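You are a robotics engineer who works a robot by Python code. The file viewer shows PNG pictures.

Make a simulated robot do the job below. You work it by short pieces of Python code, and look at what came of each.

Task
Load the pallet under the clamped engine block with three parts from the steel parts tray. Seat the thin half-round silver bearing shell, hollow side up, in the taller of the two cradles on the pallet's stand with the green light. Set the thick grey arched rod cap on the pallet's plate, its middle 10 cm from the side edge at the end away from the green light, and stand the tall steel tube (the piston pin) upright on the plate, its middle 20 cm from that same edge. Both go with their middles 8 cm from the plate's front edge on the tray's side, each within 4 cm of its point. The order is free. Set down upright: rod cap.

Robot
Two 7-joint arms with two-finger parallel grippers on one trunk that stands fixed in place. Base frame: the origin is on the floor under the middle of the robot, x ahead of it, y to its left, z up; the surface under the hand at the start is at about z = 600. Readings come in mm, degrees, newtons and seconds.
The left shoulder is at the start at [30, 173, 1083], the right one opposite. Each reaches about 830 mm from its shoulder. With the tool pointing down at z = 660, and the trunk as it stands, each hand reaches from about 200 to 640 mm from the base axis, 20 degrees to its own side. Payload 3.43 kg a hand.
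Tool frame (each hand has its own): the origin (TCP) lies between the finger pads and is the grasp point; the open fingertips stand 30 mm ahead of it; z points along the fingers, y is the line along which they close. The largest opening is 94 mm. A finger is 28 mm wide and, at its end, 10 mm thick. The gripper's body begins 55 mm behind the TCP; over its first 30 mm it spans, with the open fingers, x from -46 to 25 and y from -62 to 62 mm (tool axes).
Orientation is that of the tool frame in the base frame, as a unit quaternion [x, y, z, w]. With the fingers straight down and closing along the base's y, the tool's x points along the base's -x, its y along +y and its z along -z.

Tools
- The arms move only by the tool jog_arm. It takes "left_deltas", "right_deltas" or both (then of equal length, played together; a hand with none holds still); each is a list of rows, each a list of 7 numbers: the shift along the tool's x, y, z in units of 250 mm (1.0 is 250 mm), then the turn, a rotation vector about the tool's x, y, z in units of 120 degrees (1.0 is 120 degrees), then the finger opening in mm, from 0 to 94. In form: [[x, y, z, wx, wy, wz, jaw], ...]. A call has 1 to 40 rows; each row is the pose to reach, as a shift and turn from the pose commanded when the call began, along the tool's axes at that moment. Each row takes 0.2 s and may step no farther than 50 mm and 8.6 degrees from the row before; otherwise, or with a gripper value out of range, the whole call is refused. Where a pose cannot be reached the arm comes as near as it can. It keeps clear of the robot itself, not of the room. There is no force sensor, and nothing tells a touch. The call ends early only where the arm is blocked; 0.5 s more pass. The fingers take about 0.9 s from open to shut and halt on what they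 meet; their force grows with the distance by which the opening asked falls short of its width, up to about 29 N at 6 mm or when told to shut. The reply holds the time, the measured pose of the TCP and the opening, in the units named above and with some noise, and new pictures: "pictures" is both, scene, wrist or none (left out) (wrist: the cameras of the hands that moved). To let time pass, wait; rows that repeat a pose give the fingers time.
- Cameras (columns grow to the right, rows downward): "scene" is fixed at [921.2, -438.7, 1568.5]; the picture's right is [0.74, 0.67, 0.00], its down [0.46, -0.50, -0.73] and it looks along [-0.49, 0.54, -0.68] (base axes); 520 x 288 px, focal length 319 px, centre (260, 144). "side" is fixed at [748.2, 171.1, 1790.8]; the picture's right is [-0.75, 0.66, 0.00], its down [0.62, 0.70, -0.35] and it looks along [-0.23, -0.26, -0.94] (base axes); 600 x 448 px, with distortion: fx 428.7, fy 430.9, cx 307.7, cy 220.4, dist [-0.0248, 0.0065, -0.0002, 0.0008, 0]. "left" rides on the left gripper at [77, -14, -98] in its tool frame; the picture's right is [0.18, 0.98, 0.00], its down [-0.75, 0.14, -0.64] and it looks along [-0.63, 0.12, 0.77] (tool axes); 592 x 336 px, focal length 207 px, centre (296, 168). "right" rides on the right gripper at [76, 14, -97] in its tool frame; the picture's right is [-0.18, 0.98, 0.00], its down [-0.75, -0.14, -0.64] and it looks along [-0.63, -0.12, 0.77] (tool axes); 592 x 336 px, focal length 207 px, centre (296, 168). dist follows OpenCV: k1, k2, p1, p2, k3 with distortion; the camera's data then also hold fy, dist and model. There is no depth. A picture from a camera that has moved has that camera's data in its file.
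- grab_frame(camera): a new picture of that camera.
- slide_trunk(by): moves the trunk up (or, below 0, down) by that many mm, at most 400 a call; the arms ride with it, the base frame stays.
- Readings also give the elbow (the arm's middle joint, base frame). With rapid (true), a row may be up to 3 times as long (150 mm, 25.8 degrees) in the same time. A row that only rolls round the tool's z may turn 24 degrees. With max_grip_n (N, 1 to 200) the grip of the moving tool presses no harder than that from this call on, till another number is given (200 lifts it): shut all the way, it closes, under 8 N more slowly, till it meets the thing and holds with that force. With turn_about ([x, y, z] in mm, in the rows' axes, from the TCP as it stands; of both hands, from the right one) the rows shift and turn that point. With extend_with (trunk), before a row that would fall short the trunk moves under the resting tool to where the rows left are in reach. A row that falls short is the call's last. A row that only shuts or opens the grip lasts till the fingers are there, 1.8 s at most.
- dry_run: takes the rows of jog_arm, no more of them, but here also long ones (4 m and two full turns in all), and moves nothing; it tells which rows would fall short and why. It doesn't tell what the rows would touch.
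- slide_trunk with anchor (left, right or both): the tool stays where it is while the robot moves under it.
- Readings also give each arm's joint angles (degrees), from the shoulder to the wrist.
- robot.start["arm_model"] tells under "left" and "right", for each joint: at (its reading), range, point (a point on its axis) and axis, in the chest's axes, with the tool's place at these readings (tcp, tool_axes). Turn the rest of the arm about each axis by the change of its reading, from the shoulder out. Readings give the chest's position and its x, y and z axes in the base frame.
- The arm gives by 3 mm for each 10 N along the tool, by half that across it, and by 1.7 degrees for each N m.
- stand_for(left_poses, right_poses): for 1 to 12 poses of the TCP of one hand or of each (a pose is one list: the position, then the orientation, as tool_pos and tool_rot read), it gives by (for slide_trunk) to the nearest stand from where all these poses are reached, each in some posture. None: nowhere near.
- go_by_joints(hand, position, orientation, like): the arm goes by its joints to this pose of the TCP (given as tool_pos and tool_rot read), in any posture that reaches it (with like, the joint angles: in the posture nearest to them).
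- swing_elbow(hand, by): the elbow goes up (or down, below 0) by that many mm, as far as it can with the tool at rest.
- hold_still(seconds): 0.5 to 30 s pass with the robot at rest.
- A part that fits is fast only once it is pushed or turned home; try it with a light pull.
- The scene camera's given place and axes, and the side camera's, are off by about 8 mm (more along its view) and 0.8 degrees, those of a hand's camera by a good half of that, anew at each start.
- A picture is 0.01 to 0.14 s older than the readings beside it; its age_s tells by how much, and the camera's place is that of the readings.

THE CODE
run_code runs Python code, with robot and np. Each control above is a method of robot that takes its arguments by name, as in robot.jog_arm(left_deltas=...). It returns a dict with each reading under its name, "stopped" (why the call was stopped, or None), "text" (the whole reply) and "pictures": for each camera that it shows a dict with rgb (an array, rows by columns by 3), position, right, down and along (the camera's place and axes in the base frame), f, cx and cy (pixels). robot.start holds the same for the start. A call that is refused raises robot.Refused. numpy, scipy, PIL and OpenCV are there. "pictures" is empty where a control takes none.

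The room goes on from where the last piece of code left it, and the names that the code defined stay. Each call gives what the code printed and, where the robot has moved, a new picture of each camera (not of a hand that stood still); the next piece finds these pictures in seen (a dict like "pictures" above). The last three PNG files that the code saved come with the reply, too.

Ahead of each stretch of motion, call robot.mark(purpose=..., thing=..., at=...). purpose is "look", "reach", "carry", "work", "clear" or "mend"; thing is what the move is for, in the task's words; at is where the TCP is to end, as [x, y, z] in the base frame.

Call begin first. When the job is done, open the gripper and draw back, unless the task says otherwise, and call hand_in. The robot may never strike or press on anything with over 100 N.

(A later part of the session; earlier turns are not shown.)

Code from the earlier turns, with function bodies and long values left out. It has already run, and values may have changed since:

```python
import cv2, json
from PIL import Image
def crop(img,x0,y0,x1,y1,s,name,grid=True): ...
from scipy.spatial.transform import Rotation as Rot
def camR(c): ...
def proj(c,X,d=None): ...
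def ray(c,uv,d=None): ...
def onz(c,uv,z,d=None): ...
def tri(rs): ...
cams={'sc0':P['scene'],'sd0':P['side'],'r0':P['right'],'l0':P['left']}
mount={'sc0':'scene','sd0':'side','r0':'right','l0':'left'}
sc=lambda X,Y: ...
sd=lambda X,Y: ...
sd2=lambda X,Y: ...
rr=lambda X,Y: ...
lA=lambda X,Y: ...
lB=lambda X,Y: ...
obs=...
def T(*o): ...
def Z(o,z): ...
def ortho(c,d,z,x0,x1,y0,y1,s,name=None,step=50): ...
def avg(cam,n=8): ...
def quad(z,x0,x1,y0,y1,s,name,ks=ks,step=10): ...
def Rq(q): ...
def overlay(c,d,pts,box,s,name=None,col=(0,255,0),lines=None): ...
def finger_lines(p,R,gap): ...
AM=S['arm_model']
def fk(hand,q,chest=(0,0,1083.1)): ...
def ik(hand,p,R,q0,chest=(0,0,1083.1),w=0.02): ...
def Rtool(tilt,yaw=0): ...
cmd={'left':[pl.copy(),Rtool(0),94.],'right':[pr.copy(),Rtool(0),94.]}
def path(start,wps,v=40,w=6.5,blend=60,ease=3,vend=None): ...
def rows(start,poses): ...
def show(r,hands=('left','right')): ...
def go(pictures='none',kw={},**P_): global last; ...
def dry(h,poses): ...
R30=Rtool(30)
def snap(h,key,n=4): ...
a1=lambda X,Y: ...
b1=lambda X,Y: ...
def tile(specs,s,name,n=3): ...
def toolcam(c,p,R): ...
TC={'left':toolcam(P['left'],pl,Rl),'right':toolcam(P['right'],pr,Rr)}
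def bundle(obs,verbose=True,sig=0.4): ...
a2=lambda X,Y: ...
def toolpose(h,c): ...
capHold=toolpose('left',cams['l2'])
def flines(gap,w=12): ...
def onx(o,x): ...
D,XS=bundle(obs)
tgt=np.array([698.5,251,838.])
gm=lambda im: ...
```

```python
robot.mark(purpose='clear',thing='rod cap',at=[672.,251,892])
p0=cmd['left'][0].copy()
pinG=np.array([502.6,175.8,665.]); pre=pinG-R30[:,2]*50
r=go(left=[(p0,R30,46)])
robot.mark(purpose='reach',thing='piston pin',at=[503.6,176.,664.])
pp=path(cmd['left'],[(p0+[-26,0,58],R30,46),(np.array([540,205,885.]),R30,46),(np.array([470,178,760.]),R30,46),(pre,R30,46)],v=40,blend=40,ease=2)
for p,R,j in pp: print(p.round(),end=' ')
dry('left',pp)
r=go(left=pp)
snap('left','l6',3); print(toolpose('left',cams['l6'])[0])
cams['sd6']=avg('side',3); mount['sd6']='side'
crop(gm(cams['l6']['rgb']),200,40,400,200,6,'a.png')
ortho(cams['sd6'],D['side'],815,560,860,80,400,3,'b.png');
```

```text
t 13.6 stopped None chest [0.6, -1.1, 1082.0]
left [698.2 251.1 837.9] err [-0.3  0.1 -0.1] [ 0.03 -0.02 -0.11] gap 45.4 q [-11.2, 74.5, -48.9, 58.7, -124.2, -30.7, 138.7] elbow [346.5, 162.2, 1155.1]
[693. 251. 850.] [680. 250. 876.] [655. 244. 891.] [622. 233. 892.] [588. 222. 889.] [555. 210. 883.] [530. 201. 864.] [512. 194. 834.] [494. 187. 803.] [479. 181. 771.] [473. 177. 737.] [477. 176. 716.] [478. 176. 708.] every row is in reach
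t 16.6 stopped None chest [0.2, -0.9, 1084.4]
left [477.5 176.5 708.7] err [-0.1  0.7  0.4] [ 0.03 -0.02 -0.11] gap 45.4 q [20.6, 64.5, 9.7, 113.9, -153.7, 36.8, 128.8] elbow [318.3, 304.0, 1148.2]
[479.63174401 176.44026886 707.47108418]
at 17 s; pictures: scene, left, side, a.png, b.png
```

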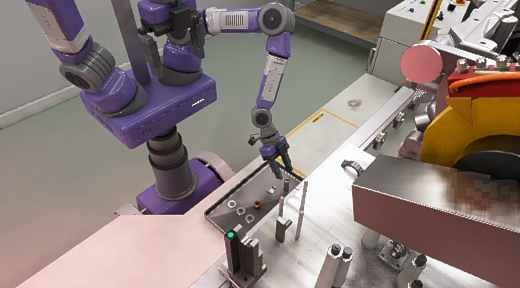

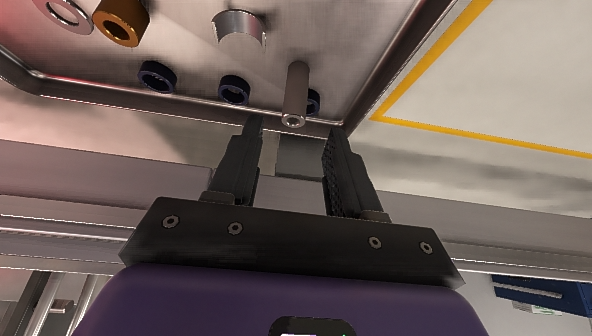

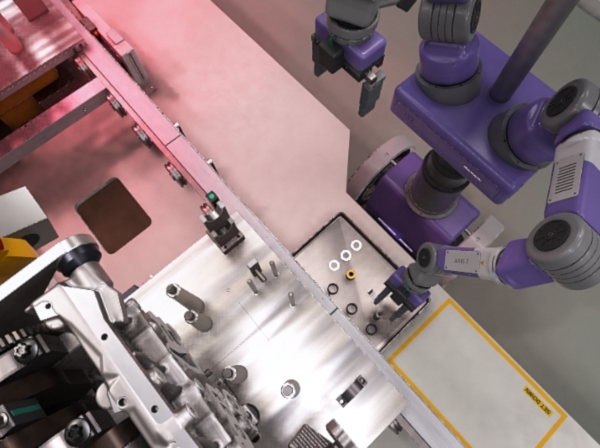

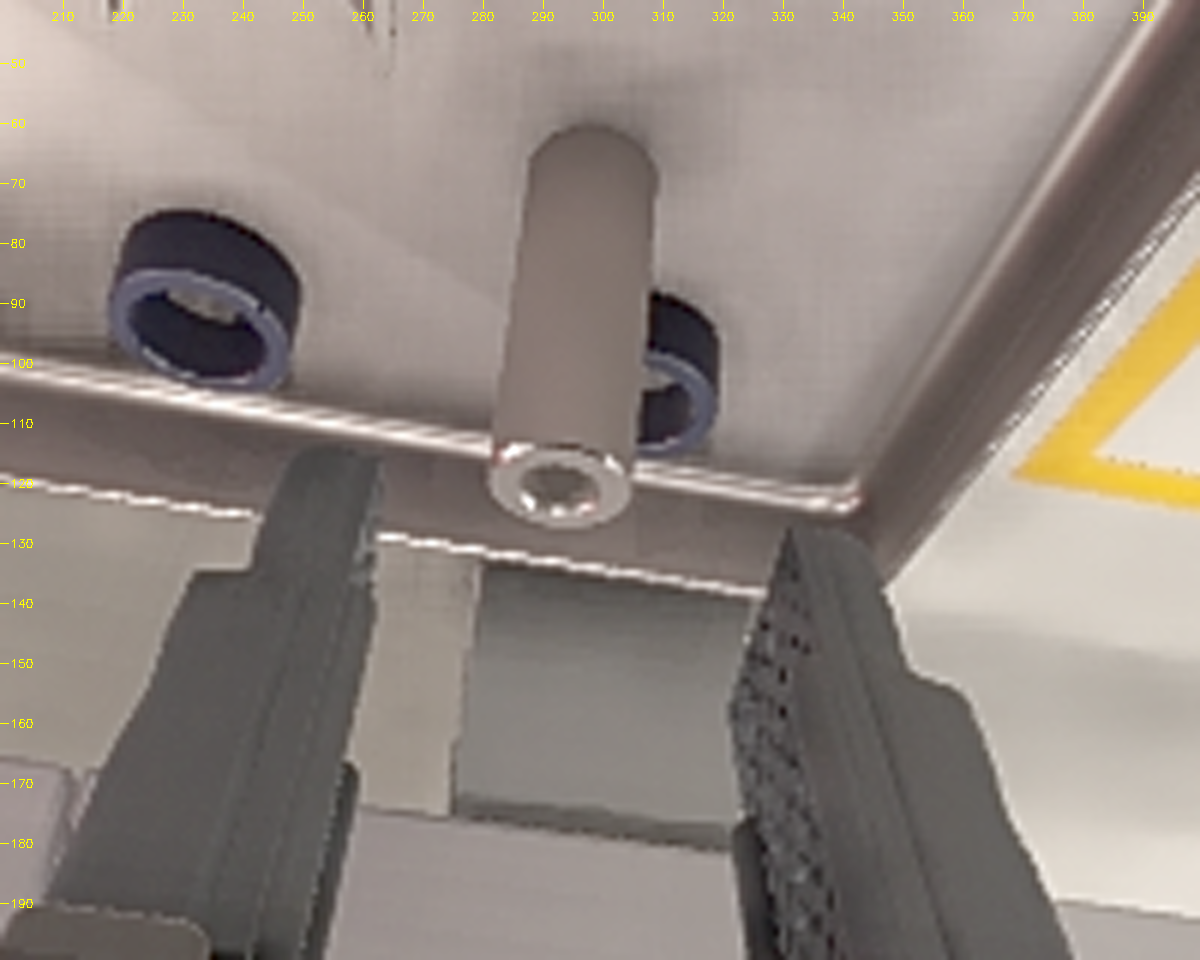

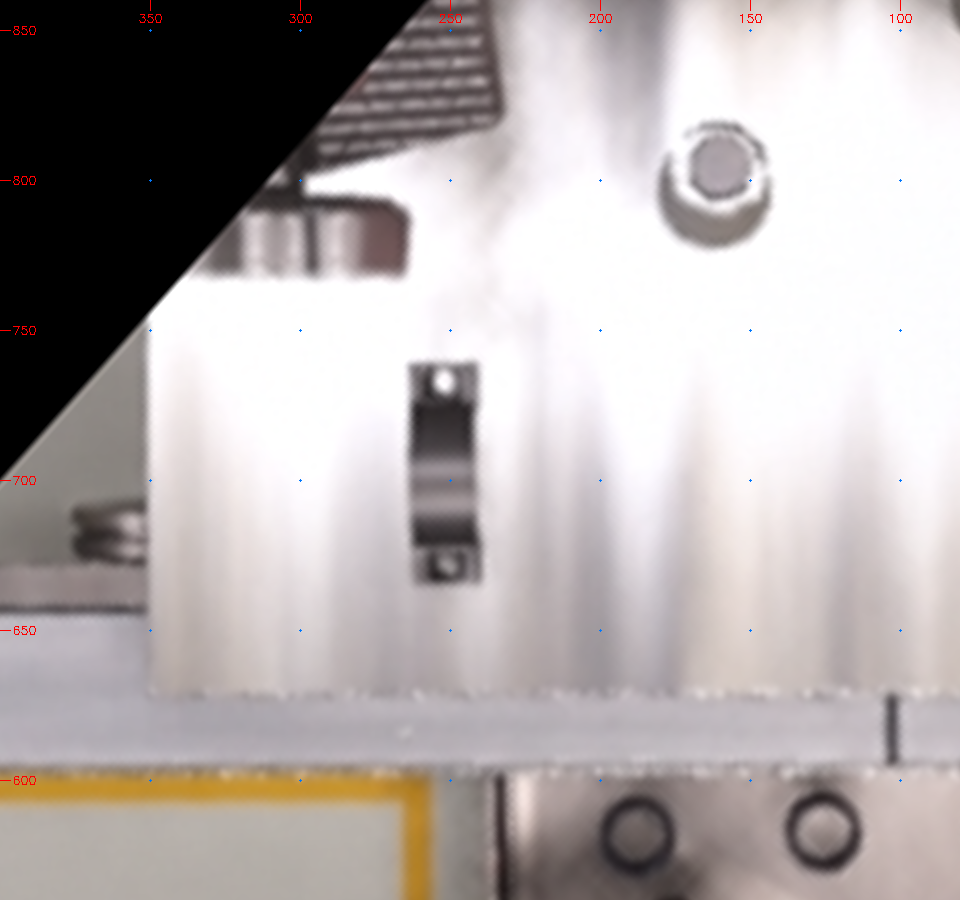

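```python
a6=lambda X,Y:('l6',(200+X/6,40+Y/6))
obs['pintop'].append(a6(561,487)); obs['r2']=[o for o in obs['r2']]+[a6(201,331)]; obs['tape'].append(a6(1055,468))
D,XS=bundle(obs,False)
print(XS['pintop'],XS['r2'],XS['tape'],XS['plFL'],XS['hiA'],XS['hiB'],D['left'])
zt=XS['pintop'][2]
print(Z(a6(489,480),zt),Z(a6(633,492),zt))
for z in(601,603,605): print(z,Z(a6(594,124),z))
crop(gm(cams['l6']['rgb']),195,0,285,70,12,'a.png')
crop(gm(cams['l2']['rgb']),450,160,530,210,12,'b.png')
crop(gm(cams['l3']['rgb']),435,105,515,160,12,'c.png')
```

```text
[511.46890803 175.69276673 658.1468228 ] [547.98092229 114.56631621 615.43921917] [565.73777404 280.62044698 599.1300557 ] [626.12066832 351.34276093 801.0422114 ] [ 664.39190658 -204.25523695  971.80694708] [ 710.60682439 -204.10275718  971.5493378 ] [ 0.6695748  -0.0332996   2.05886167  0.00217034 -0.00349454  0.00216828]
[512.4 165.7 658.1] [509.5 185.2 658.1]
601 [503.4 173.8 601. ]
603 [501.6 173.6 603. ]
605 [499.8 173.5 605. ]
at 17 s; pictures: a.png, b.png, c.png
```

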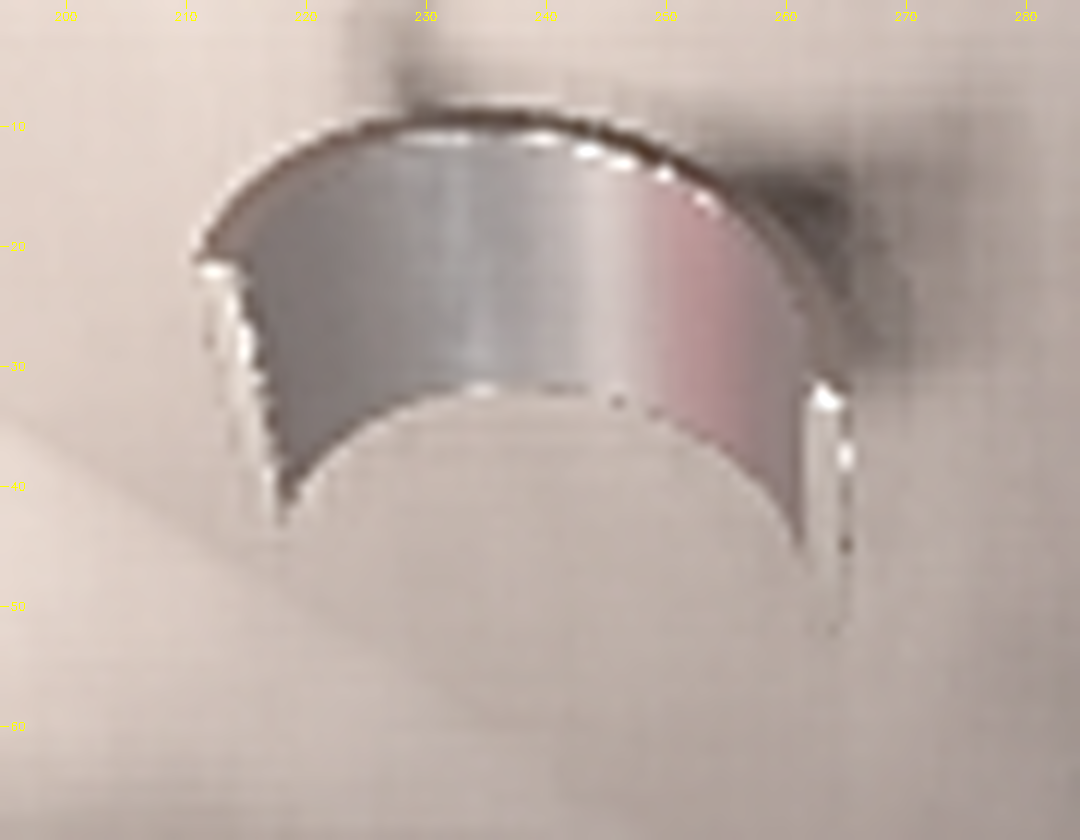

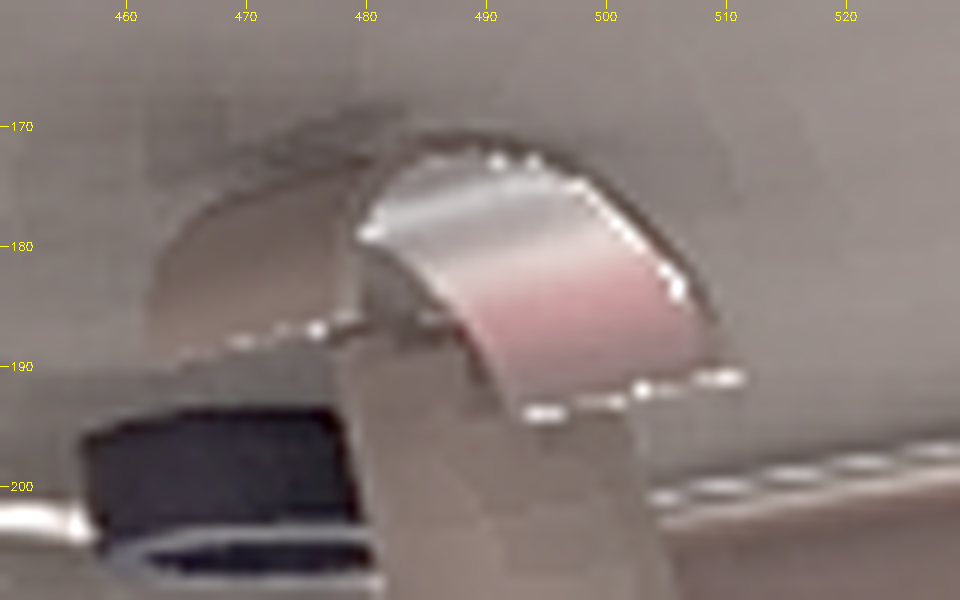

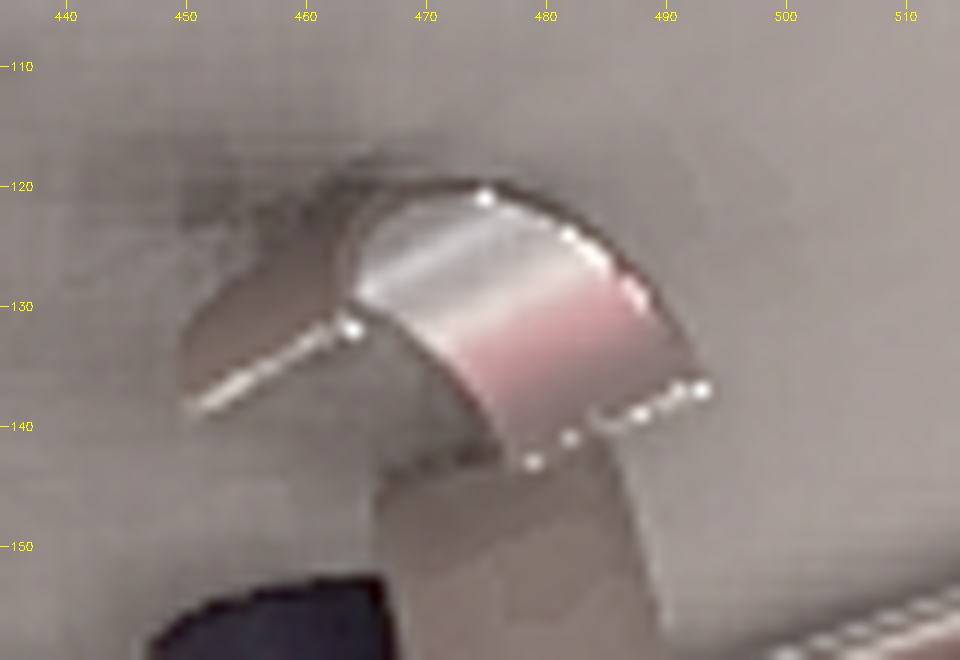

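```python
s6=lambda X,Y:('l6',(195+X/12,Y/12)); s2=lambda X,Y:('l2',(450+X/12,160+Y/12)); s3=lambda X,Y:('l3',(435+X/12,105+Y/12))
obs['shAn']=[s6(193,258),s2(335,325),s3(335,325)]
obs['shBn']=[s6(850,392),s2(745,378),s3(712,390)]
obs['shAf']=[s2(143,372),s3(178,410),s6(245,545)]
obs['shBf']=[s6(843,635),s3(540,465),s2(550,415)]
for k in('shAn','shBn','shAf','shBf'): print(k,T(*obs[k]))
def shell_lines(c,Rm,Ro=18,Ri=15.7,w=17):
    # local: x across the diameter, y along the axis, z up; origin at the middle of the parting plane
    a=np.linspace(0,np.pi,30); L=[]
    for y in(-w/2,w/2):
        o=np.c_[Ro*np.cos(a),np.full(30,y),-Ro*np.sin(a)]; i=np.c_[Ri*np.cos(a),np.full(30,y),-Ri*np.sin(a)]
        L.append(np.vstack([o,i[::-1],o[:1]]))
    for x in(-Ro,-Ri,Ri,Ro): L.append(np.array([[x,-w/2,0],[x,w/2,0]]))
    return [l@Rm.T+c for l in L]
pinG=np.array([501.5,175.3,665.])
robot.mark(purpose='reach',thing='piston pin',at=[503.5,175.7,664.])
r=go(left=path(cmd['left'],[(pinG,R30,46)],v=22,ease=2)+[(pinG,R30,0)])
snap('left','l7',3); pinHold=toolpose('left',cams['l7']); print(pinHold[0])
crop(gm(cams['l7']['rgb']),200,40,400,200,6,'a.png')
```

```text
shAn (array([468.8, 110.8, 621.4]), [0.4, 0.1, 0.3])
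shBn (array([468.7, 146.7, 621. ]), [0.3, 0.2, 0.4])
shAf (array([485. , 110.6, 621.7]), [0.3, 0.5, 0.7])
shBf (array([483.7, 146.9, 621. ]), [0.6, 0.2, 0.7])
t 19.0 stopped None chest [0.5, -0.3, 1080.3]
left [500.5 175.4 665.2] err [-1.   0.1  0.2] [ 0.06 -0.02 -0.22] gap 19.4 q [20.2, 71.9, 8.3, 103.7, -154.1, 33.8, 127.9] elbow [328.7, 292.3, 1108.7]
[501.43728723 175.60662693 664.8852332 ]
at 19 s; pictures: scene, left, side, a.png
```

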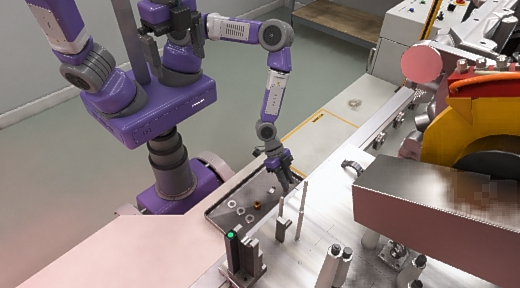

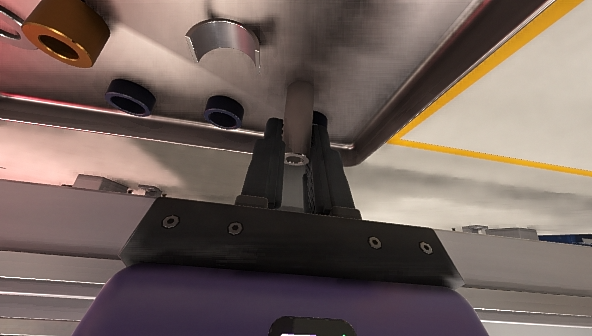

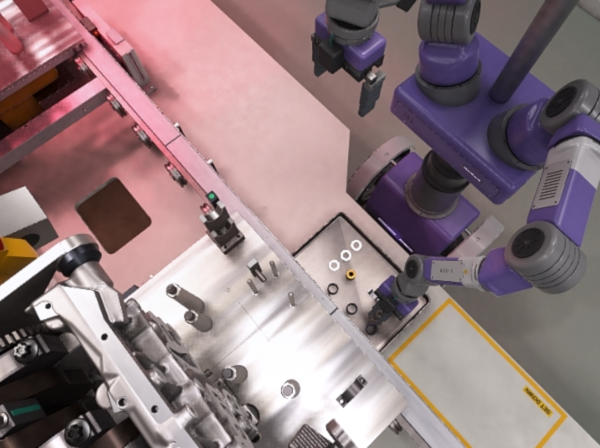

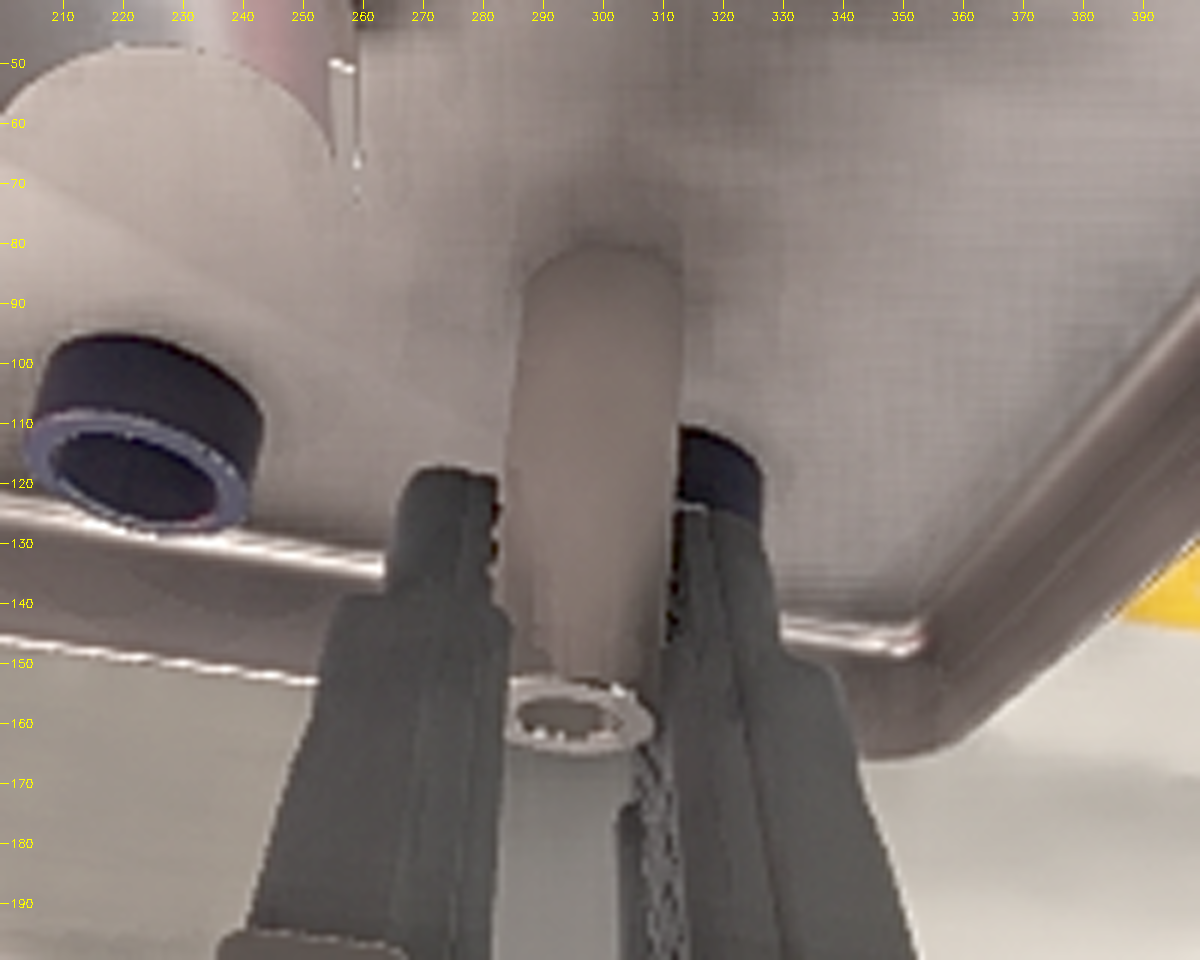

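```python
robot.mark(purpose='carry',thing='piston pin',at=[696.5,151.,862])
above=np.array([695.5,151,872.])
pp=path(cmd['left'],[(np.array([503,174,830.]),R30,0),(np.array([560,165,905.]),R30,0),(np.array([688,152,905.]),R30,0),(above,R30,0)],v=40,blend=40,ease=3)
for p,R,j in pp: print(p.round(),end=' ')
dry('left',pp)
r=go(left=pp)
snap('left','l8',3); print(toolpose('left',cams['l8'])[0])
Image.fromarray(np.hstack([cv2.resize(gm(cams[k]['rgb'][55:185,260:340]),None,fx=6,fy=6,interpolation=cv2.INTER_CUBIC) for k in('l7','l8')])).save('a.png')
```

```text
[502. 175. 674.] [502. 175. 696.] [502. 175. 730.] [502. 174. 768.] [504. 174. 806.] [514. 172. 841.] [535. 169. 872.] [562. 165. 896.] [595. 161. 905.] [634. 158. 905.] [669. 154. 902.] [690. 152. 893.] [694. 151. 877.] [696. 151. 872.] every row is in reach
t 22.4 stopped None chest [-0.4, 0.4, 1083.4]
left [696.2 150.8 871.3] err [ 0.7 -0.2 -0.7] [ 0.03 -0.02 -0.11] gap 19.4 q [4.3, 64.1, 10.3, 63.6, -55.0, 31.4, 35.1] elbow [336.2, 226.4, 1182.0]
[695.50780328 150.91354216 871.11406687]
at 22 s; pictures: scene, left, side, a.png
```

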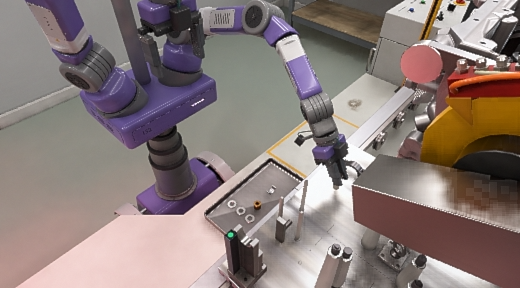

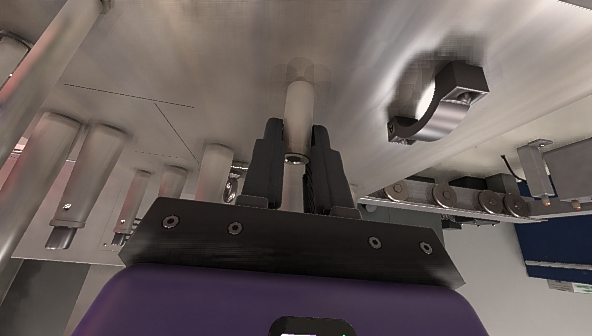

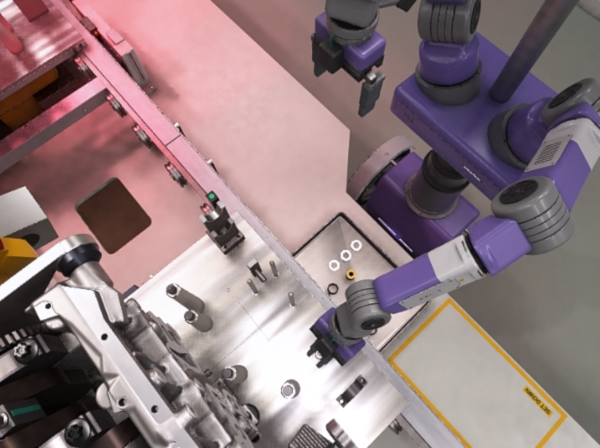

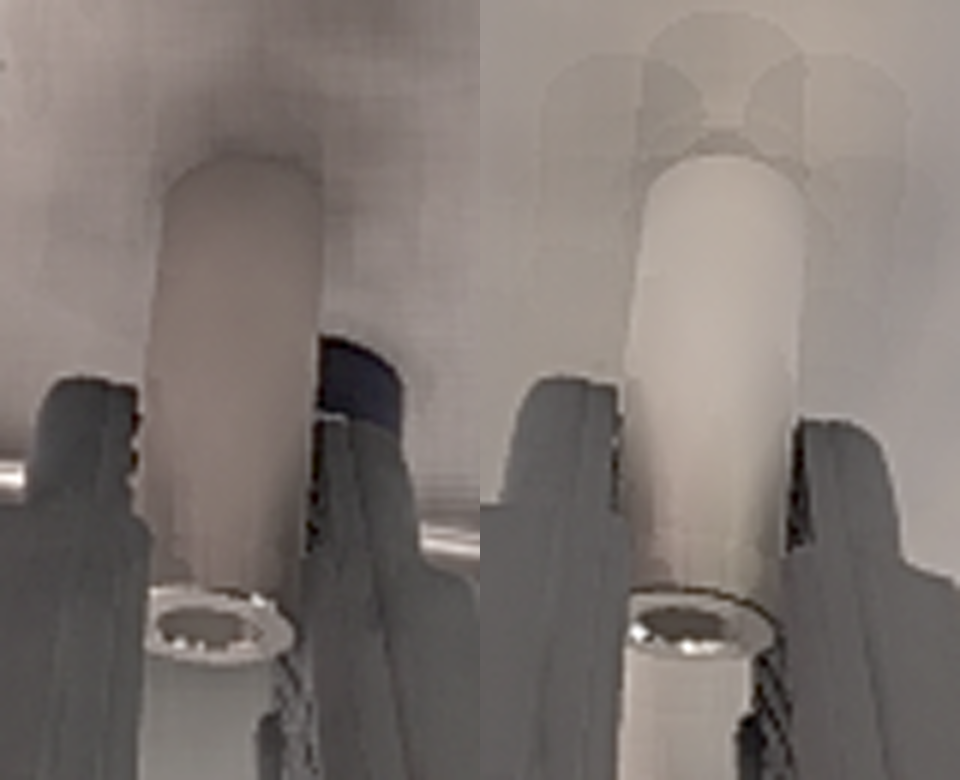

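```python
crop(gm(cams['l8']['rgb']),380,45,500,155,9,'a.png')
crop(gm(cams['l8']['rgb']),0,0,240,200,5,'b.png')
```

```text
at 22 s; pictures: a.png, b.png
```

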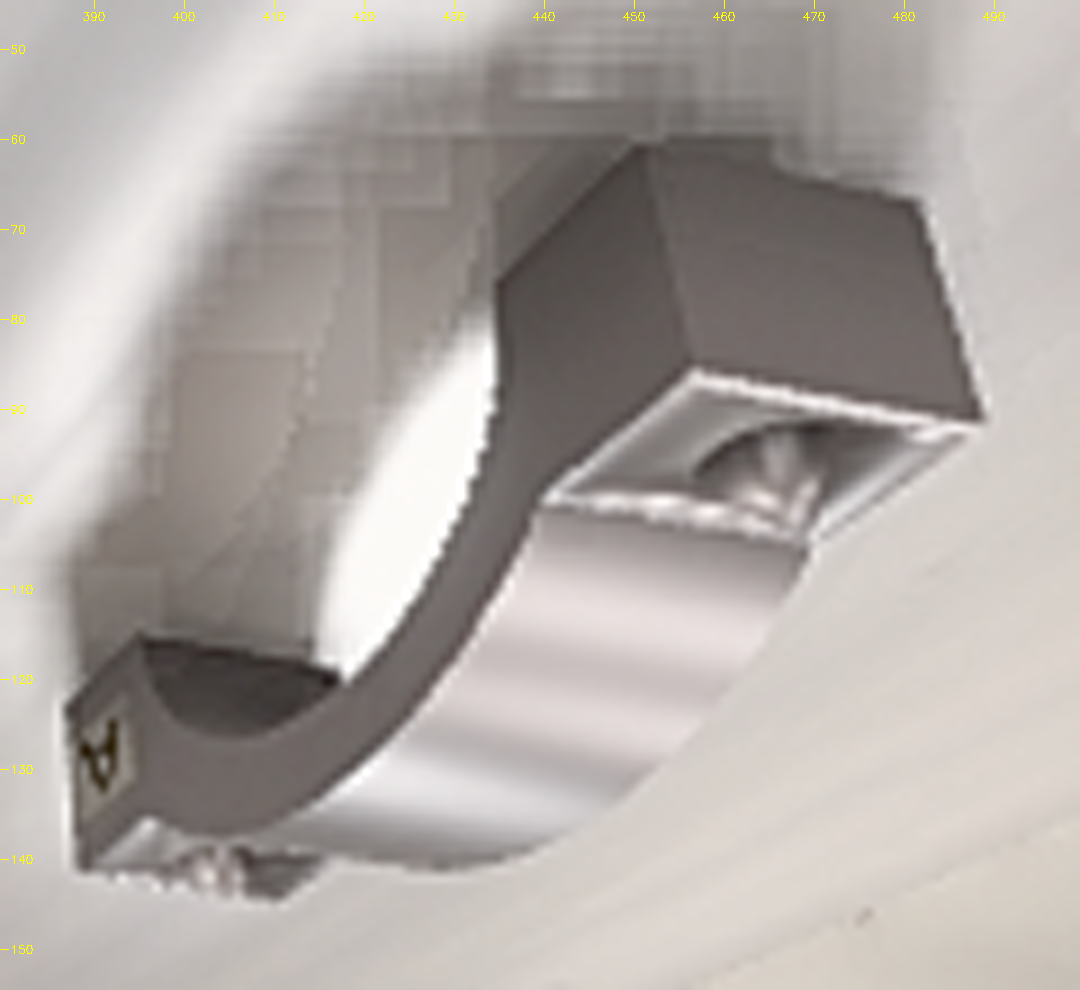

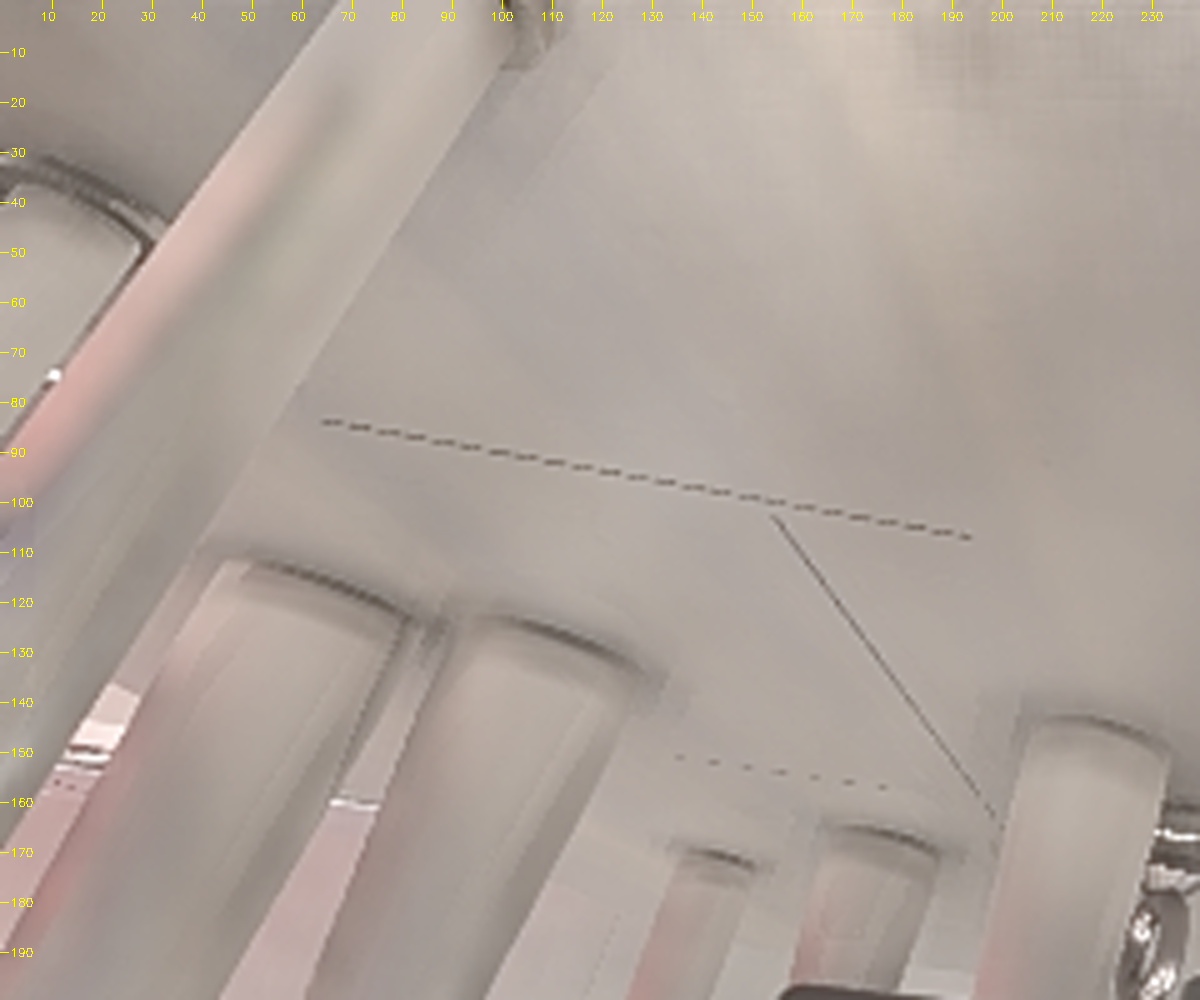

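```python
a8=lambda X,Y:('l8',(380+X/9,45+Y/9)); a5=lambda X,Y:('l5',(270+(X-900)/6,45+Y/6))
print(T(a8(644,145),a5(1021,139)),T(a8(920,204),a5(1272,182)),T(a8(695,368),a5(998,342)),T(a8(987,420),a5(1265,386)))
# same corners while it stood on the tray (held in the same place in the hand)
for u in((1021,139),(1272,182)):
    X,_=T(a8(*{1021:(644,145),1272:(920,204)}[u[0]]),a5(*u)); p,R=toolpose('left',cams['l5']); print(capHold[0]+capHold[1]@R.T@(X-p))
```

```text
(array([665.5, 239.9, 800.4]), [0.8, 0.8]) (array([665.1, 261.5, 800.3]), [0.6, 0.6]) (array([665.6, 240. , 820.3]), [1.2, 1.2]) (array([665. , 261.4, 820.4]), [1.3, 1.3])
[393.35363514 -74.8848055  603.8514616 ]
[392.91425993 -53.28635887 603.64157536]
at 22 s; pictures: none, as the robot has not moved
```

```python
def ony(o,y):
    p,v=ray(cams[o[0]],o[1],D[mount[o[0]]]); return (p+v*(y-p[1])/v[1]).round(1)
for z in(797,798.5,800,801.5):
    print(z,[Z(a8(*u),z) for u in((644,145),(920,204),(66,708))],[Z(a5(*u),z) for u in((1021,139),(1272,182))],'| top',Z(a8(695,368),z+20),Z(a5(998,342),z+20))
# scribe line ends on the plate
print(T(('l8',(194,107.4)),('l4',(70.5,103)),('sd0',(269,340.5))),T(('l8',(194,107.4)),('l4',(70.5,103))))
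```

```text
797 [array([666.9, 242.2, 797. ]), array([666.8, 264.4, 797. ]), array([742. , 243.4, 797. ])] [array([669.8, 240.2, 797. ]), array([669.2, 262.8, 797. ])] | top [667.  242.3 817. ] [671.8 240.5 817. ]
798.5 [array([665.8, 240.9, 798.5]), array([665.7, 262.9, 798.5]), array([740. , 242.1, 798.5])] [array([668.4, 240.1, 798.5]), array([667.7, 262.3, 798.5])] | top [665.7 240.7 818.5] [669.9 240.5 818.5]
800 [array([664.8, 239.6, 800. ]), array([664.6, 261.3, 800. ]), array([738. , 240.8, 800. ])] [array([666.9, 240.1, 800. ]), array([666.3, 261.9, 800. ])] | top [664.4 239.1 820. ] [667.9 240.4 820. ]
801.5 [array([663.7, 238.3, 801.5]), array([663.6, 259.7, 801.5]), array([736. , 239.4, 801.5])] [array([665.4, 240.1, 801.5]), array([664.8, 261.5, 801.5])] | top [663.2 237.6 821.5] [666.  240.3 821.5]
(array([769. ,  52.5, 797.8]), [0.7, 1.4, 1.9]) (array([770.3,  52.8, 797.3]), [0.6, 0.6])
at 22 s; pictures: none, as the robot has not moved
```

```python
tgt=np.array([696.,151,860.8])
r=go(left=path(cmd['left'],[(tgt,R30,0)],v=6,ease=2))
snap('left','l9',3); p,R=toolpose('left',cams['l9']); print(p,np.degrees(Rot.from_matrix(R@pinHold[1].T).as_rotvec()))
Image.fromarray(np.hstack([cv2.resize(gm(cams[k]['rgb'][55:185,260:340]),None,fx=6,fy=6,interpolation=cv2.INTER_CUBIC) for k in('l7','l9')])).save('a.png')
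TH=25; Rs=Rtool(TH,90); Rc=Rtool(TH,0)
limb=np.array([476.7,145.5,621.2-5]); shG=limb-Rs[:,2]*30; print(shG)
pre=shG-Rs[:,2]*35
ppR=path(cmd['right'],[(pre+[-15,-45,130],Rs,32),(pre,Rs,28)],v=40,blend=70)
print(len(ppR)); dry('right',ppR)
q=np.array(AM['right']['at'])
for p,R,j in ppR[::2]:
    q,e=ik('right',p,R,q); print(p.round(),q.round(),fk('right',q)[2][3].round(),round(e,1))
crad=np.array([687.5+17,-204,971.5])-Rc[:,2]*30; print(crad)
dry('right',[(pre+[-15,-45,130],Rs,32),(shG,Rs,28),(shG+[0,-20,150],Rs,0),(np.array([540,-120,1000.]),Rtool(TH,20),0),(crad+[-20,0,50],Rc,0),(crad,Rc,0)])
```

```text
t 23.4 stopped None chest [-0.5, 0.4, 1083.4]
left [695.6 150.6 860.5] err [-0.4 -0.4 -0.3] [ 0.06 -0.02 -0.22] gap 19.4 q [4.4, 65.2, 9.7, 63.2, -55.3, 30.4, 35.5] elbow [337.3, 224.2, 1176.3]
[696.05288151 151.41675711 860.02705228] [ 0.0586239  -0.0136668  -0.01855016]
[476.7        132.82145215 643.38923361]
21
every row is in reach
[ 413. -115. 1239.] [-21.  16.   5.  77. -19.  95.  24.] [ 143. -232. 1382.] 0.0
[ 418.  -95. 1195.] [-20.  15.   6.  87. -18.  84.  18.] [ 141. -236. 1381.] 0.0
[ 425.  -69. 1134.] [-17.  17.   8.  97. -18.  70.   8.] [ 152. -235. 1377.] 0.0
[ 431.  -43. 1073.] [-14.  22.  10. 104. -19.  56.  -2.] [ 175. -232. 1367.] 0.0
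[ 438.  -16. 1012.] [-11.  28.  13. 107. -20.  44. -12.] [ 209. -226. 1348.] 0.0
[445.  10. 951.] [ -7.  37.  15. 108. -24.  35. -22.] [ 250. -220. 1317.] 0.0
[452.  36. 890.] [ -4.  48.  18. 105. -29.  28. -32.] [ 291. -212. 1272.] 0.0
[459.  63. 828.] [ -1.  60.  20.  99. -34.  25. -42.] [ 325. -202. 1215.] 0.0
[467.  89. 760.] [ -1.  72.  19.  90. -37.  23. -48.] [ 347. -180. 1151.] 0.0
[474. 111. 696.] [ -2.  84.  19.  78. -38.  22. -50.] [ 354. -153. 1091.] 0.0
[477. 118. 675.] [ -2.  88.  19.  74. -39.  23. -51.] [ 353. -145. 1069.] 0.0
[ 691.82145215 -204.          998.68923361]
every row is in reach
at 23 s; pictures: scene, left, side, a.png
```

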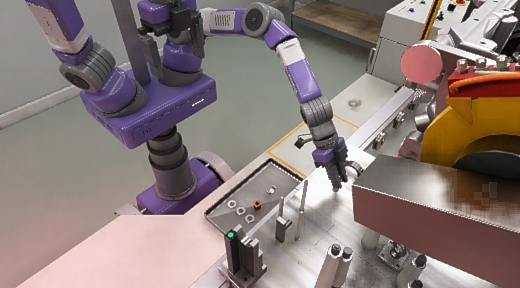

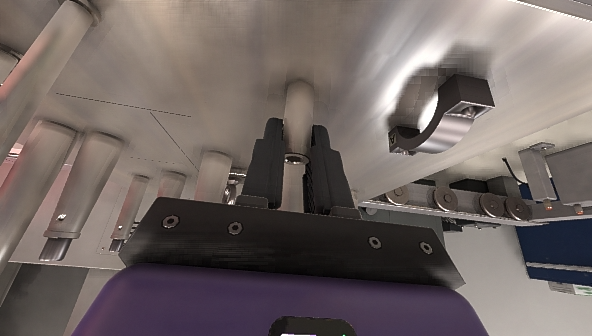

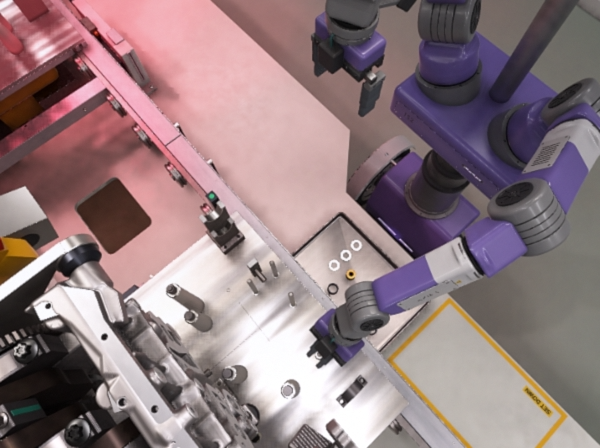

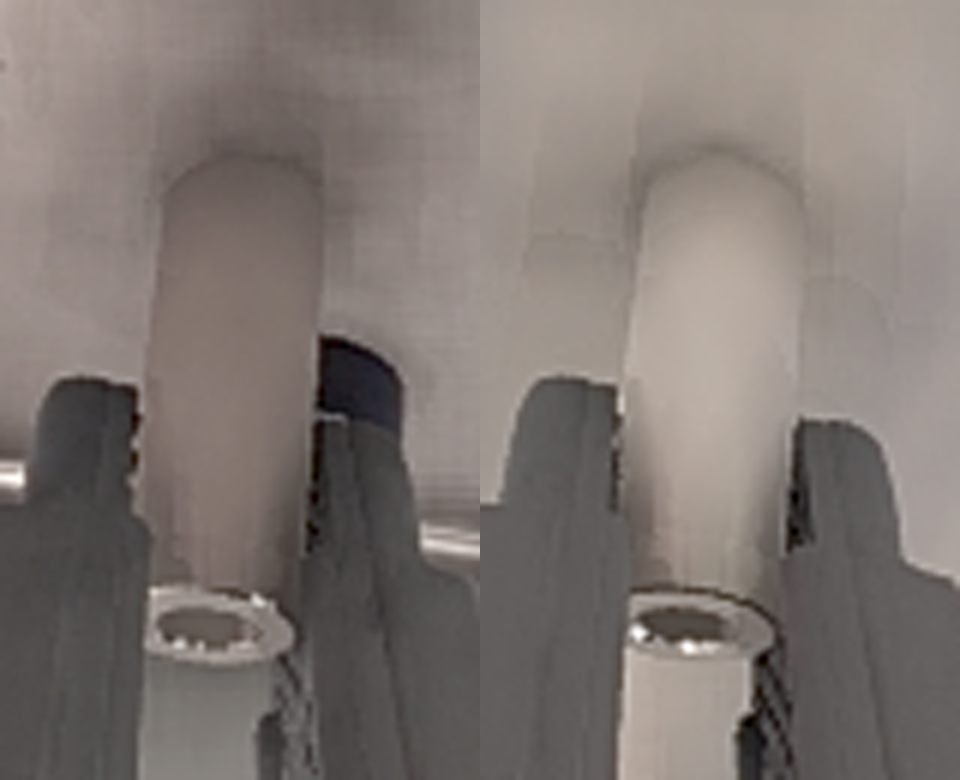

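```python
tgt=np.array([696.,151,859.7])
r=go(left=[(tgt,R30,0)])
c=avg('left',1); print(toolpose('left',c)[0])
robot.mark(purpose='clear',thing='piston pin',at=[520.,270,1000])
r=go(left=[(tgt,R30,46)])
snap('left','l10',3); print(toolpose('left',cams['l10'])[0])
Image.fromarray(np.hstack([cv2.resize(gm(cams[k]['rgb'][55:185,250:350]),None,fx=6,fy=6,interpolation=cv2.INTER_CUBIC) for k in('l9','l10')])).save('a.png')
```

```text
t 23.9 stopped None chest [-0.8, 0.4, 1083.4]
left [695.5 150.6 860.5] err [-0.5 -0.4  0.8] [ 0.06 -0.02 -0.22] gap 19.4 q [4.3, 65.2, 9.6, 63.1, -55.3, 30.4, 35.5] elbow [337.3, 224.2, 1176.3]
[695.98867003 151.45136782 860.02661363]
t 24.7 stopped None chest [-0.7, 0.4, 1083.4]
left [695.1 152.1 858.2] err [-0.9  1.1 -1.5] [ 0.   -0.13  0.  ] gap 46.3 q [4.3, 65.4, 9.4, 63.2, -55.4, 30.1, 35.7] elbow [335.7, 224.3, 1174.2]
[695.82748701 150.56761449 857.24923722]
at 25 s; pictures: scene, left, side, a.png
```

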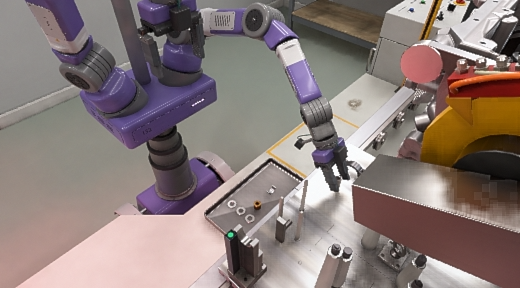

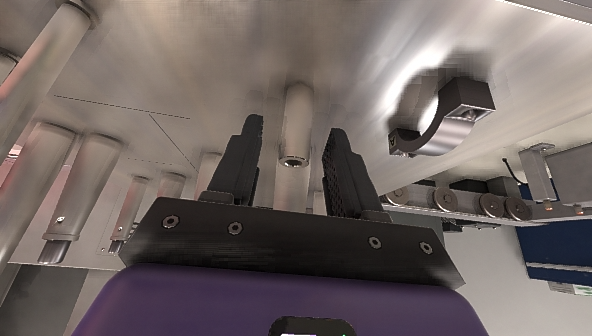

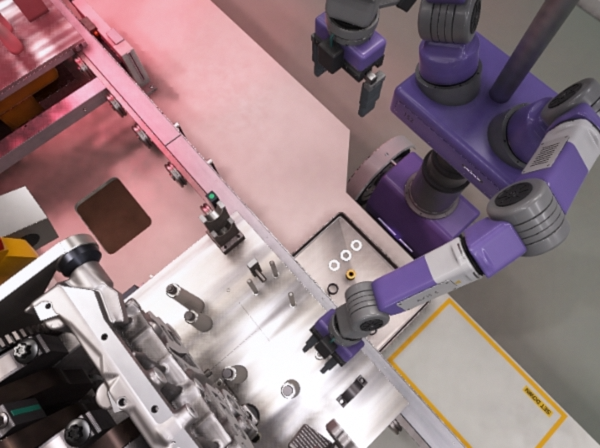

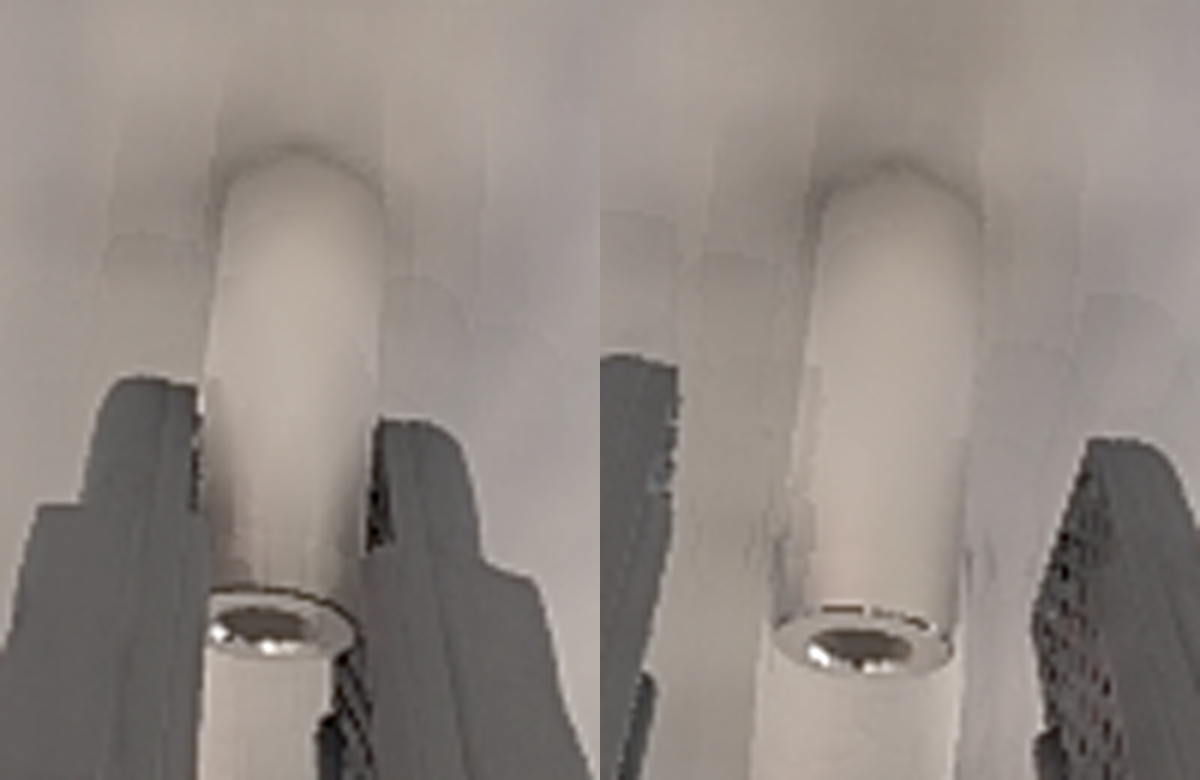

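```python
p0=cmd['left'][0].copy()
robot.mark(purpose='clear',thing='piston pin',at=[530.,275,1000])
ppL=path(cmd['left'],[(p0+[-30,0,62],R30,46),(np.array([530,275,1000.]),R30,60)],v=40,blend=30,ease=3)
r=go(left=ppL)
snap('left','l11',2)
robot.mark(purpose='reach',thing='bearing shell',at=[float(round(a,1)) for a in shG])
r=go(right=ppR)
snap('right','r1',4); p,R=toolpose('right',cams['r1']); print(p,np.degrees(Rot.from_matrix(R@Rs.T).as_rotvec()))
Rsh=Rot.from_euler('z',90,degrees=True).as_matrix()
c=dict(cams['r1']); c['rgb']=gm(c['rgb'])
a=overlay(c,D['right'],None,(250,50,350,170),6,lines=shell_lines(np.array([476.7,128.7,621.2]),Rsh,w=16))
crop(c['rgb'],250,50,350,170,6,'/tmp/t.png')
Image.fromarray(np.hstack([a,np.array(Image.open('/tmp/t.png'))])).save('a.png')
```

```text
t 27.3 stopped None chest [-0.5, 0.4, 1083.1]
left [528.8 275.9 997. ] err [-1.2  0.9 -3. ] [ 0.11 -0.13  0.03] gap 62.1 q [20.4, 21.9, 13.7, 108.9, -49.7, 23.1, 27.2] elbow [174.5, 313.0, 1335.8]
t 32.0 stopped None chest [-0.4, 0.4, 1083.2]
right [478.5 119.2 676.2] err [1.8 1.2 1.1] [-0.01  0.02 -0.08] gap 29.2 q [-2.7, 88.1, 18.0, 72.8, -36.1, 22.8, -52.7] elbow [351.6, -141.0, 1068.9]
[477.80360933 117.10596484 674.15530321] [-0.13105816  0.00282022 -0.15988042]
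at 32 s; pictures: scene, right, left, side, t.png, a.png
```

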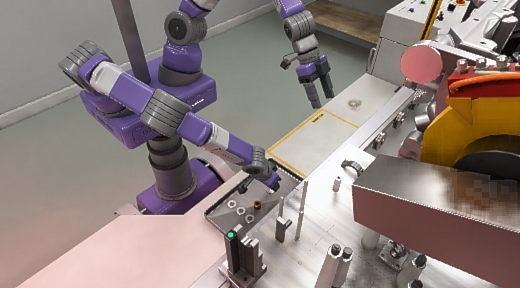

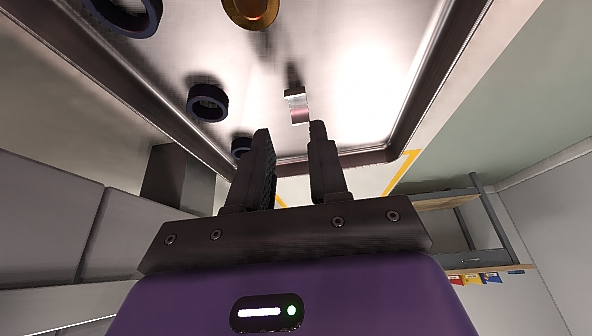

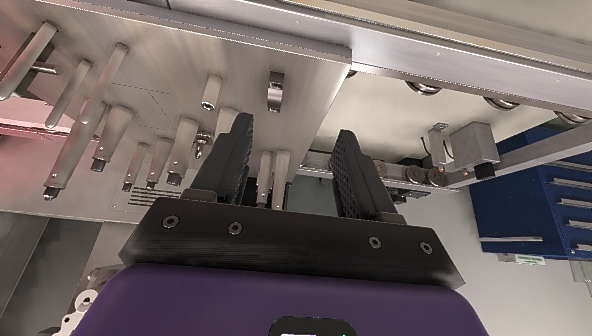

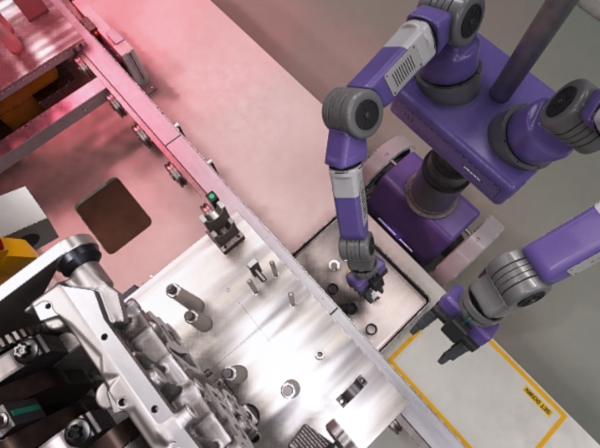

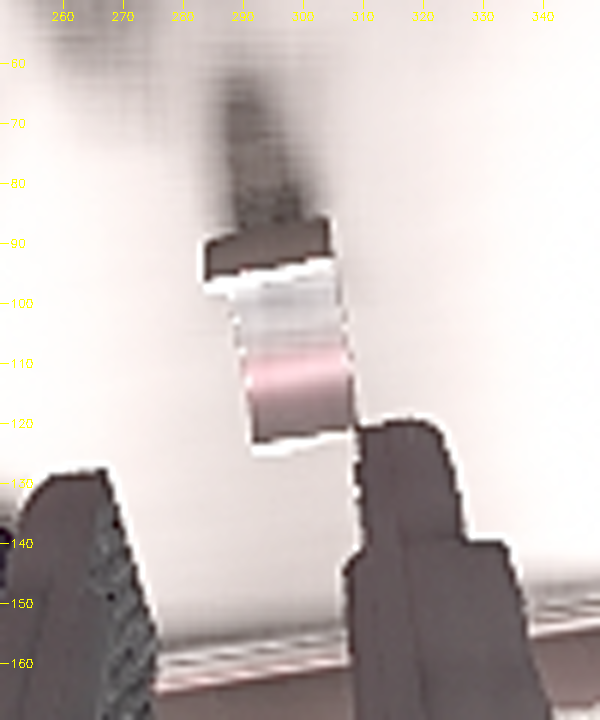

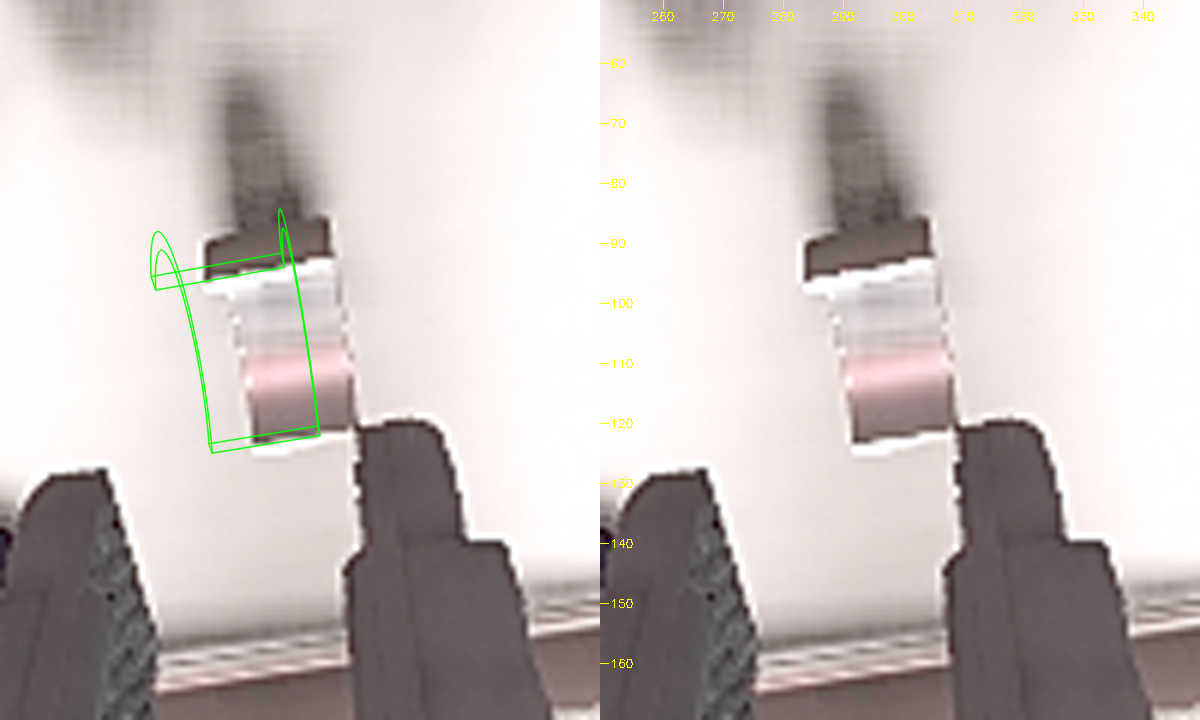

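```python
c=dict(cams['r1']); c['rgb']=gm(c['rgb'])
print([proj(TC['right'],[11.8,s*29.2/2,29.9],D['right']).round(1) for s in(-1,1)])
overlay(c,D['right'],[XS[k] for k in('r1','r2','r3','brass','tape')],(60,0,460,220),3,'a.png');
crop(c['rgb'],170,0,300,170,7,'b.png')
```

```text
[array([[268.5, 127.9]]), array([[308.6, 121.5]])]
at 32 s; pictures: a.png, b.png
```

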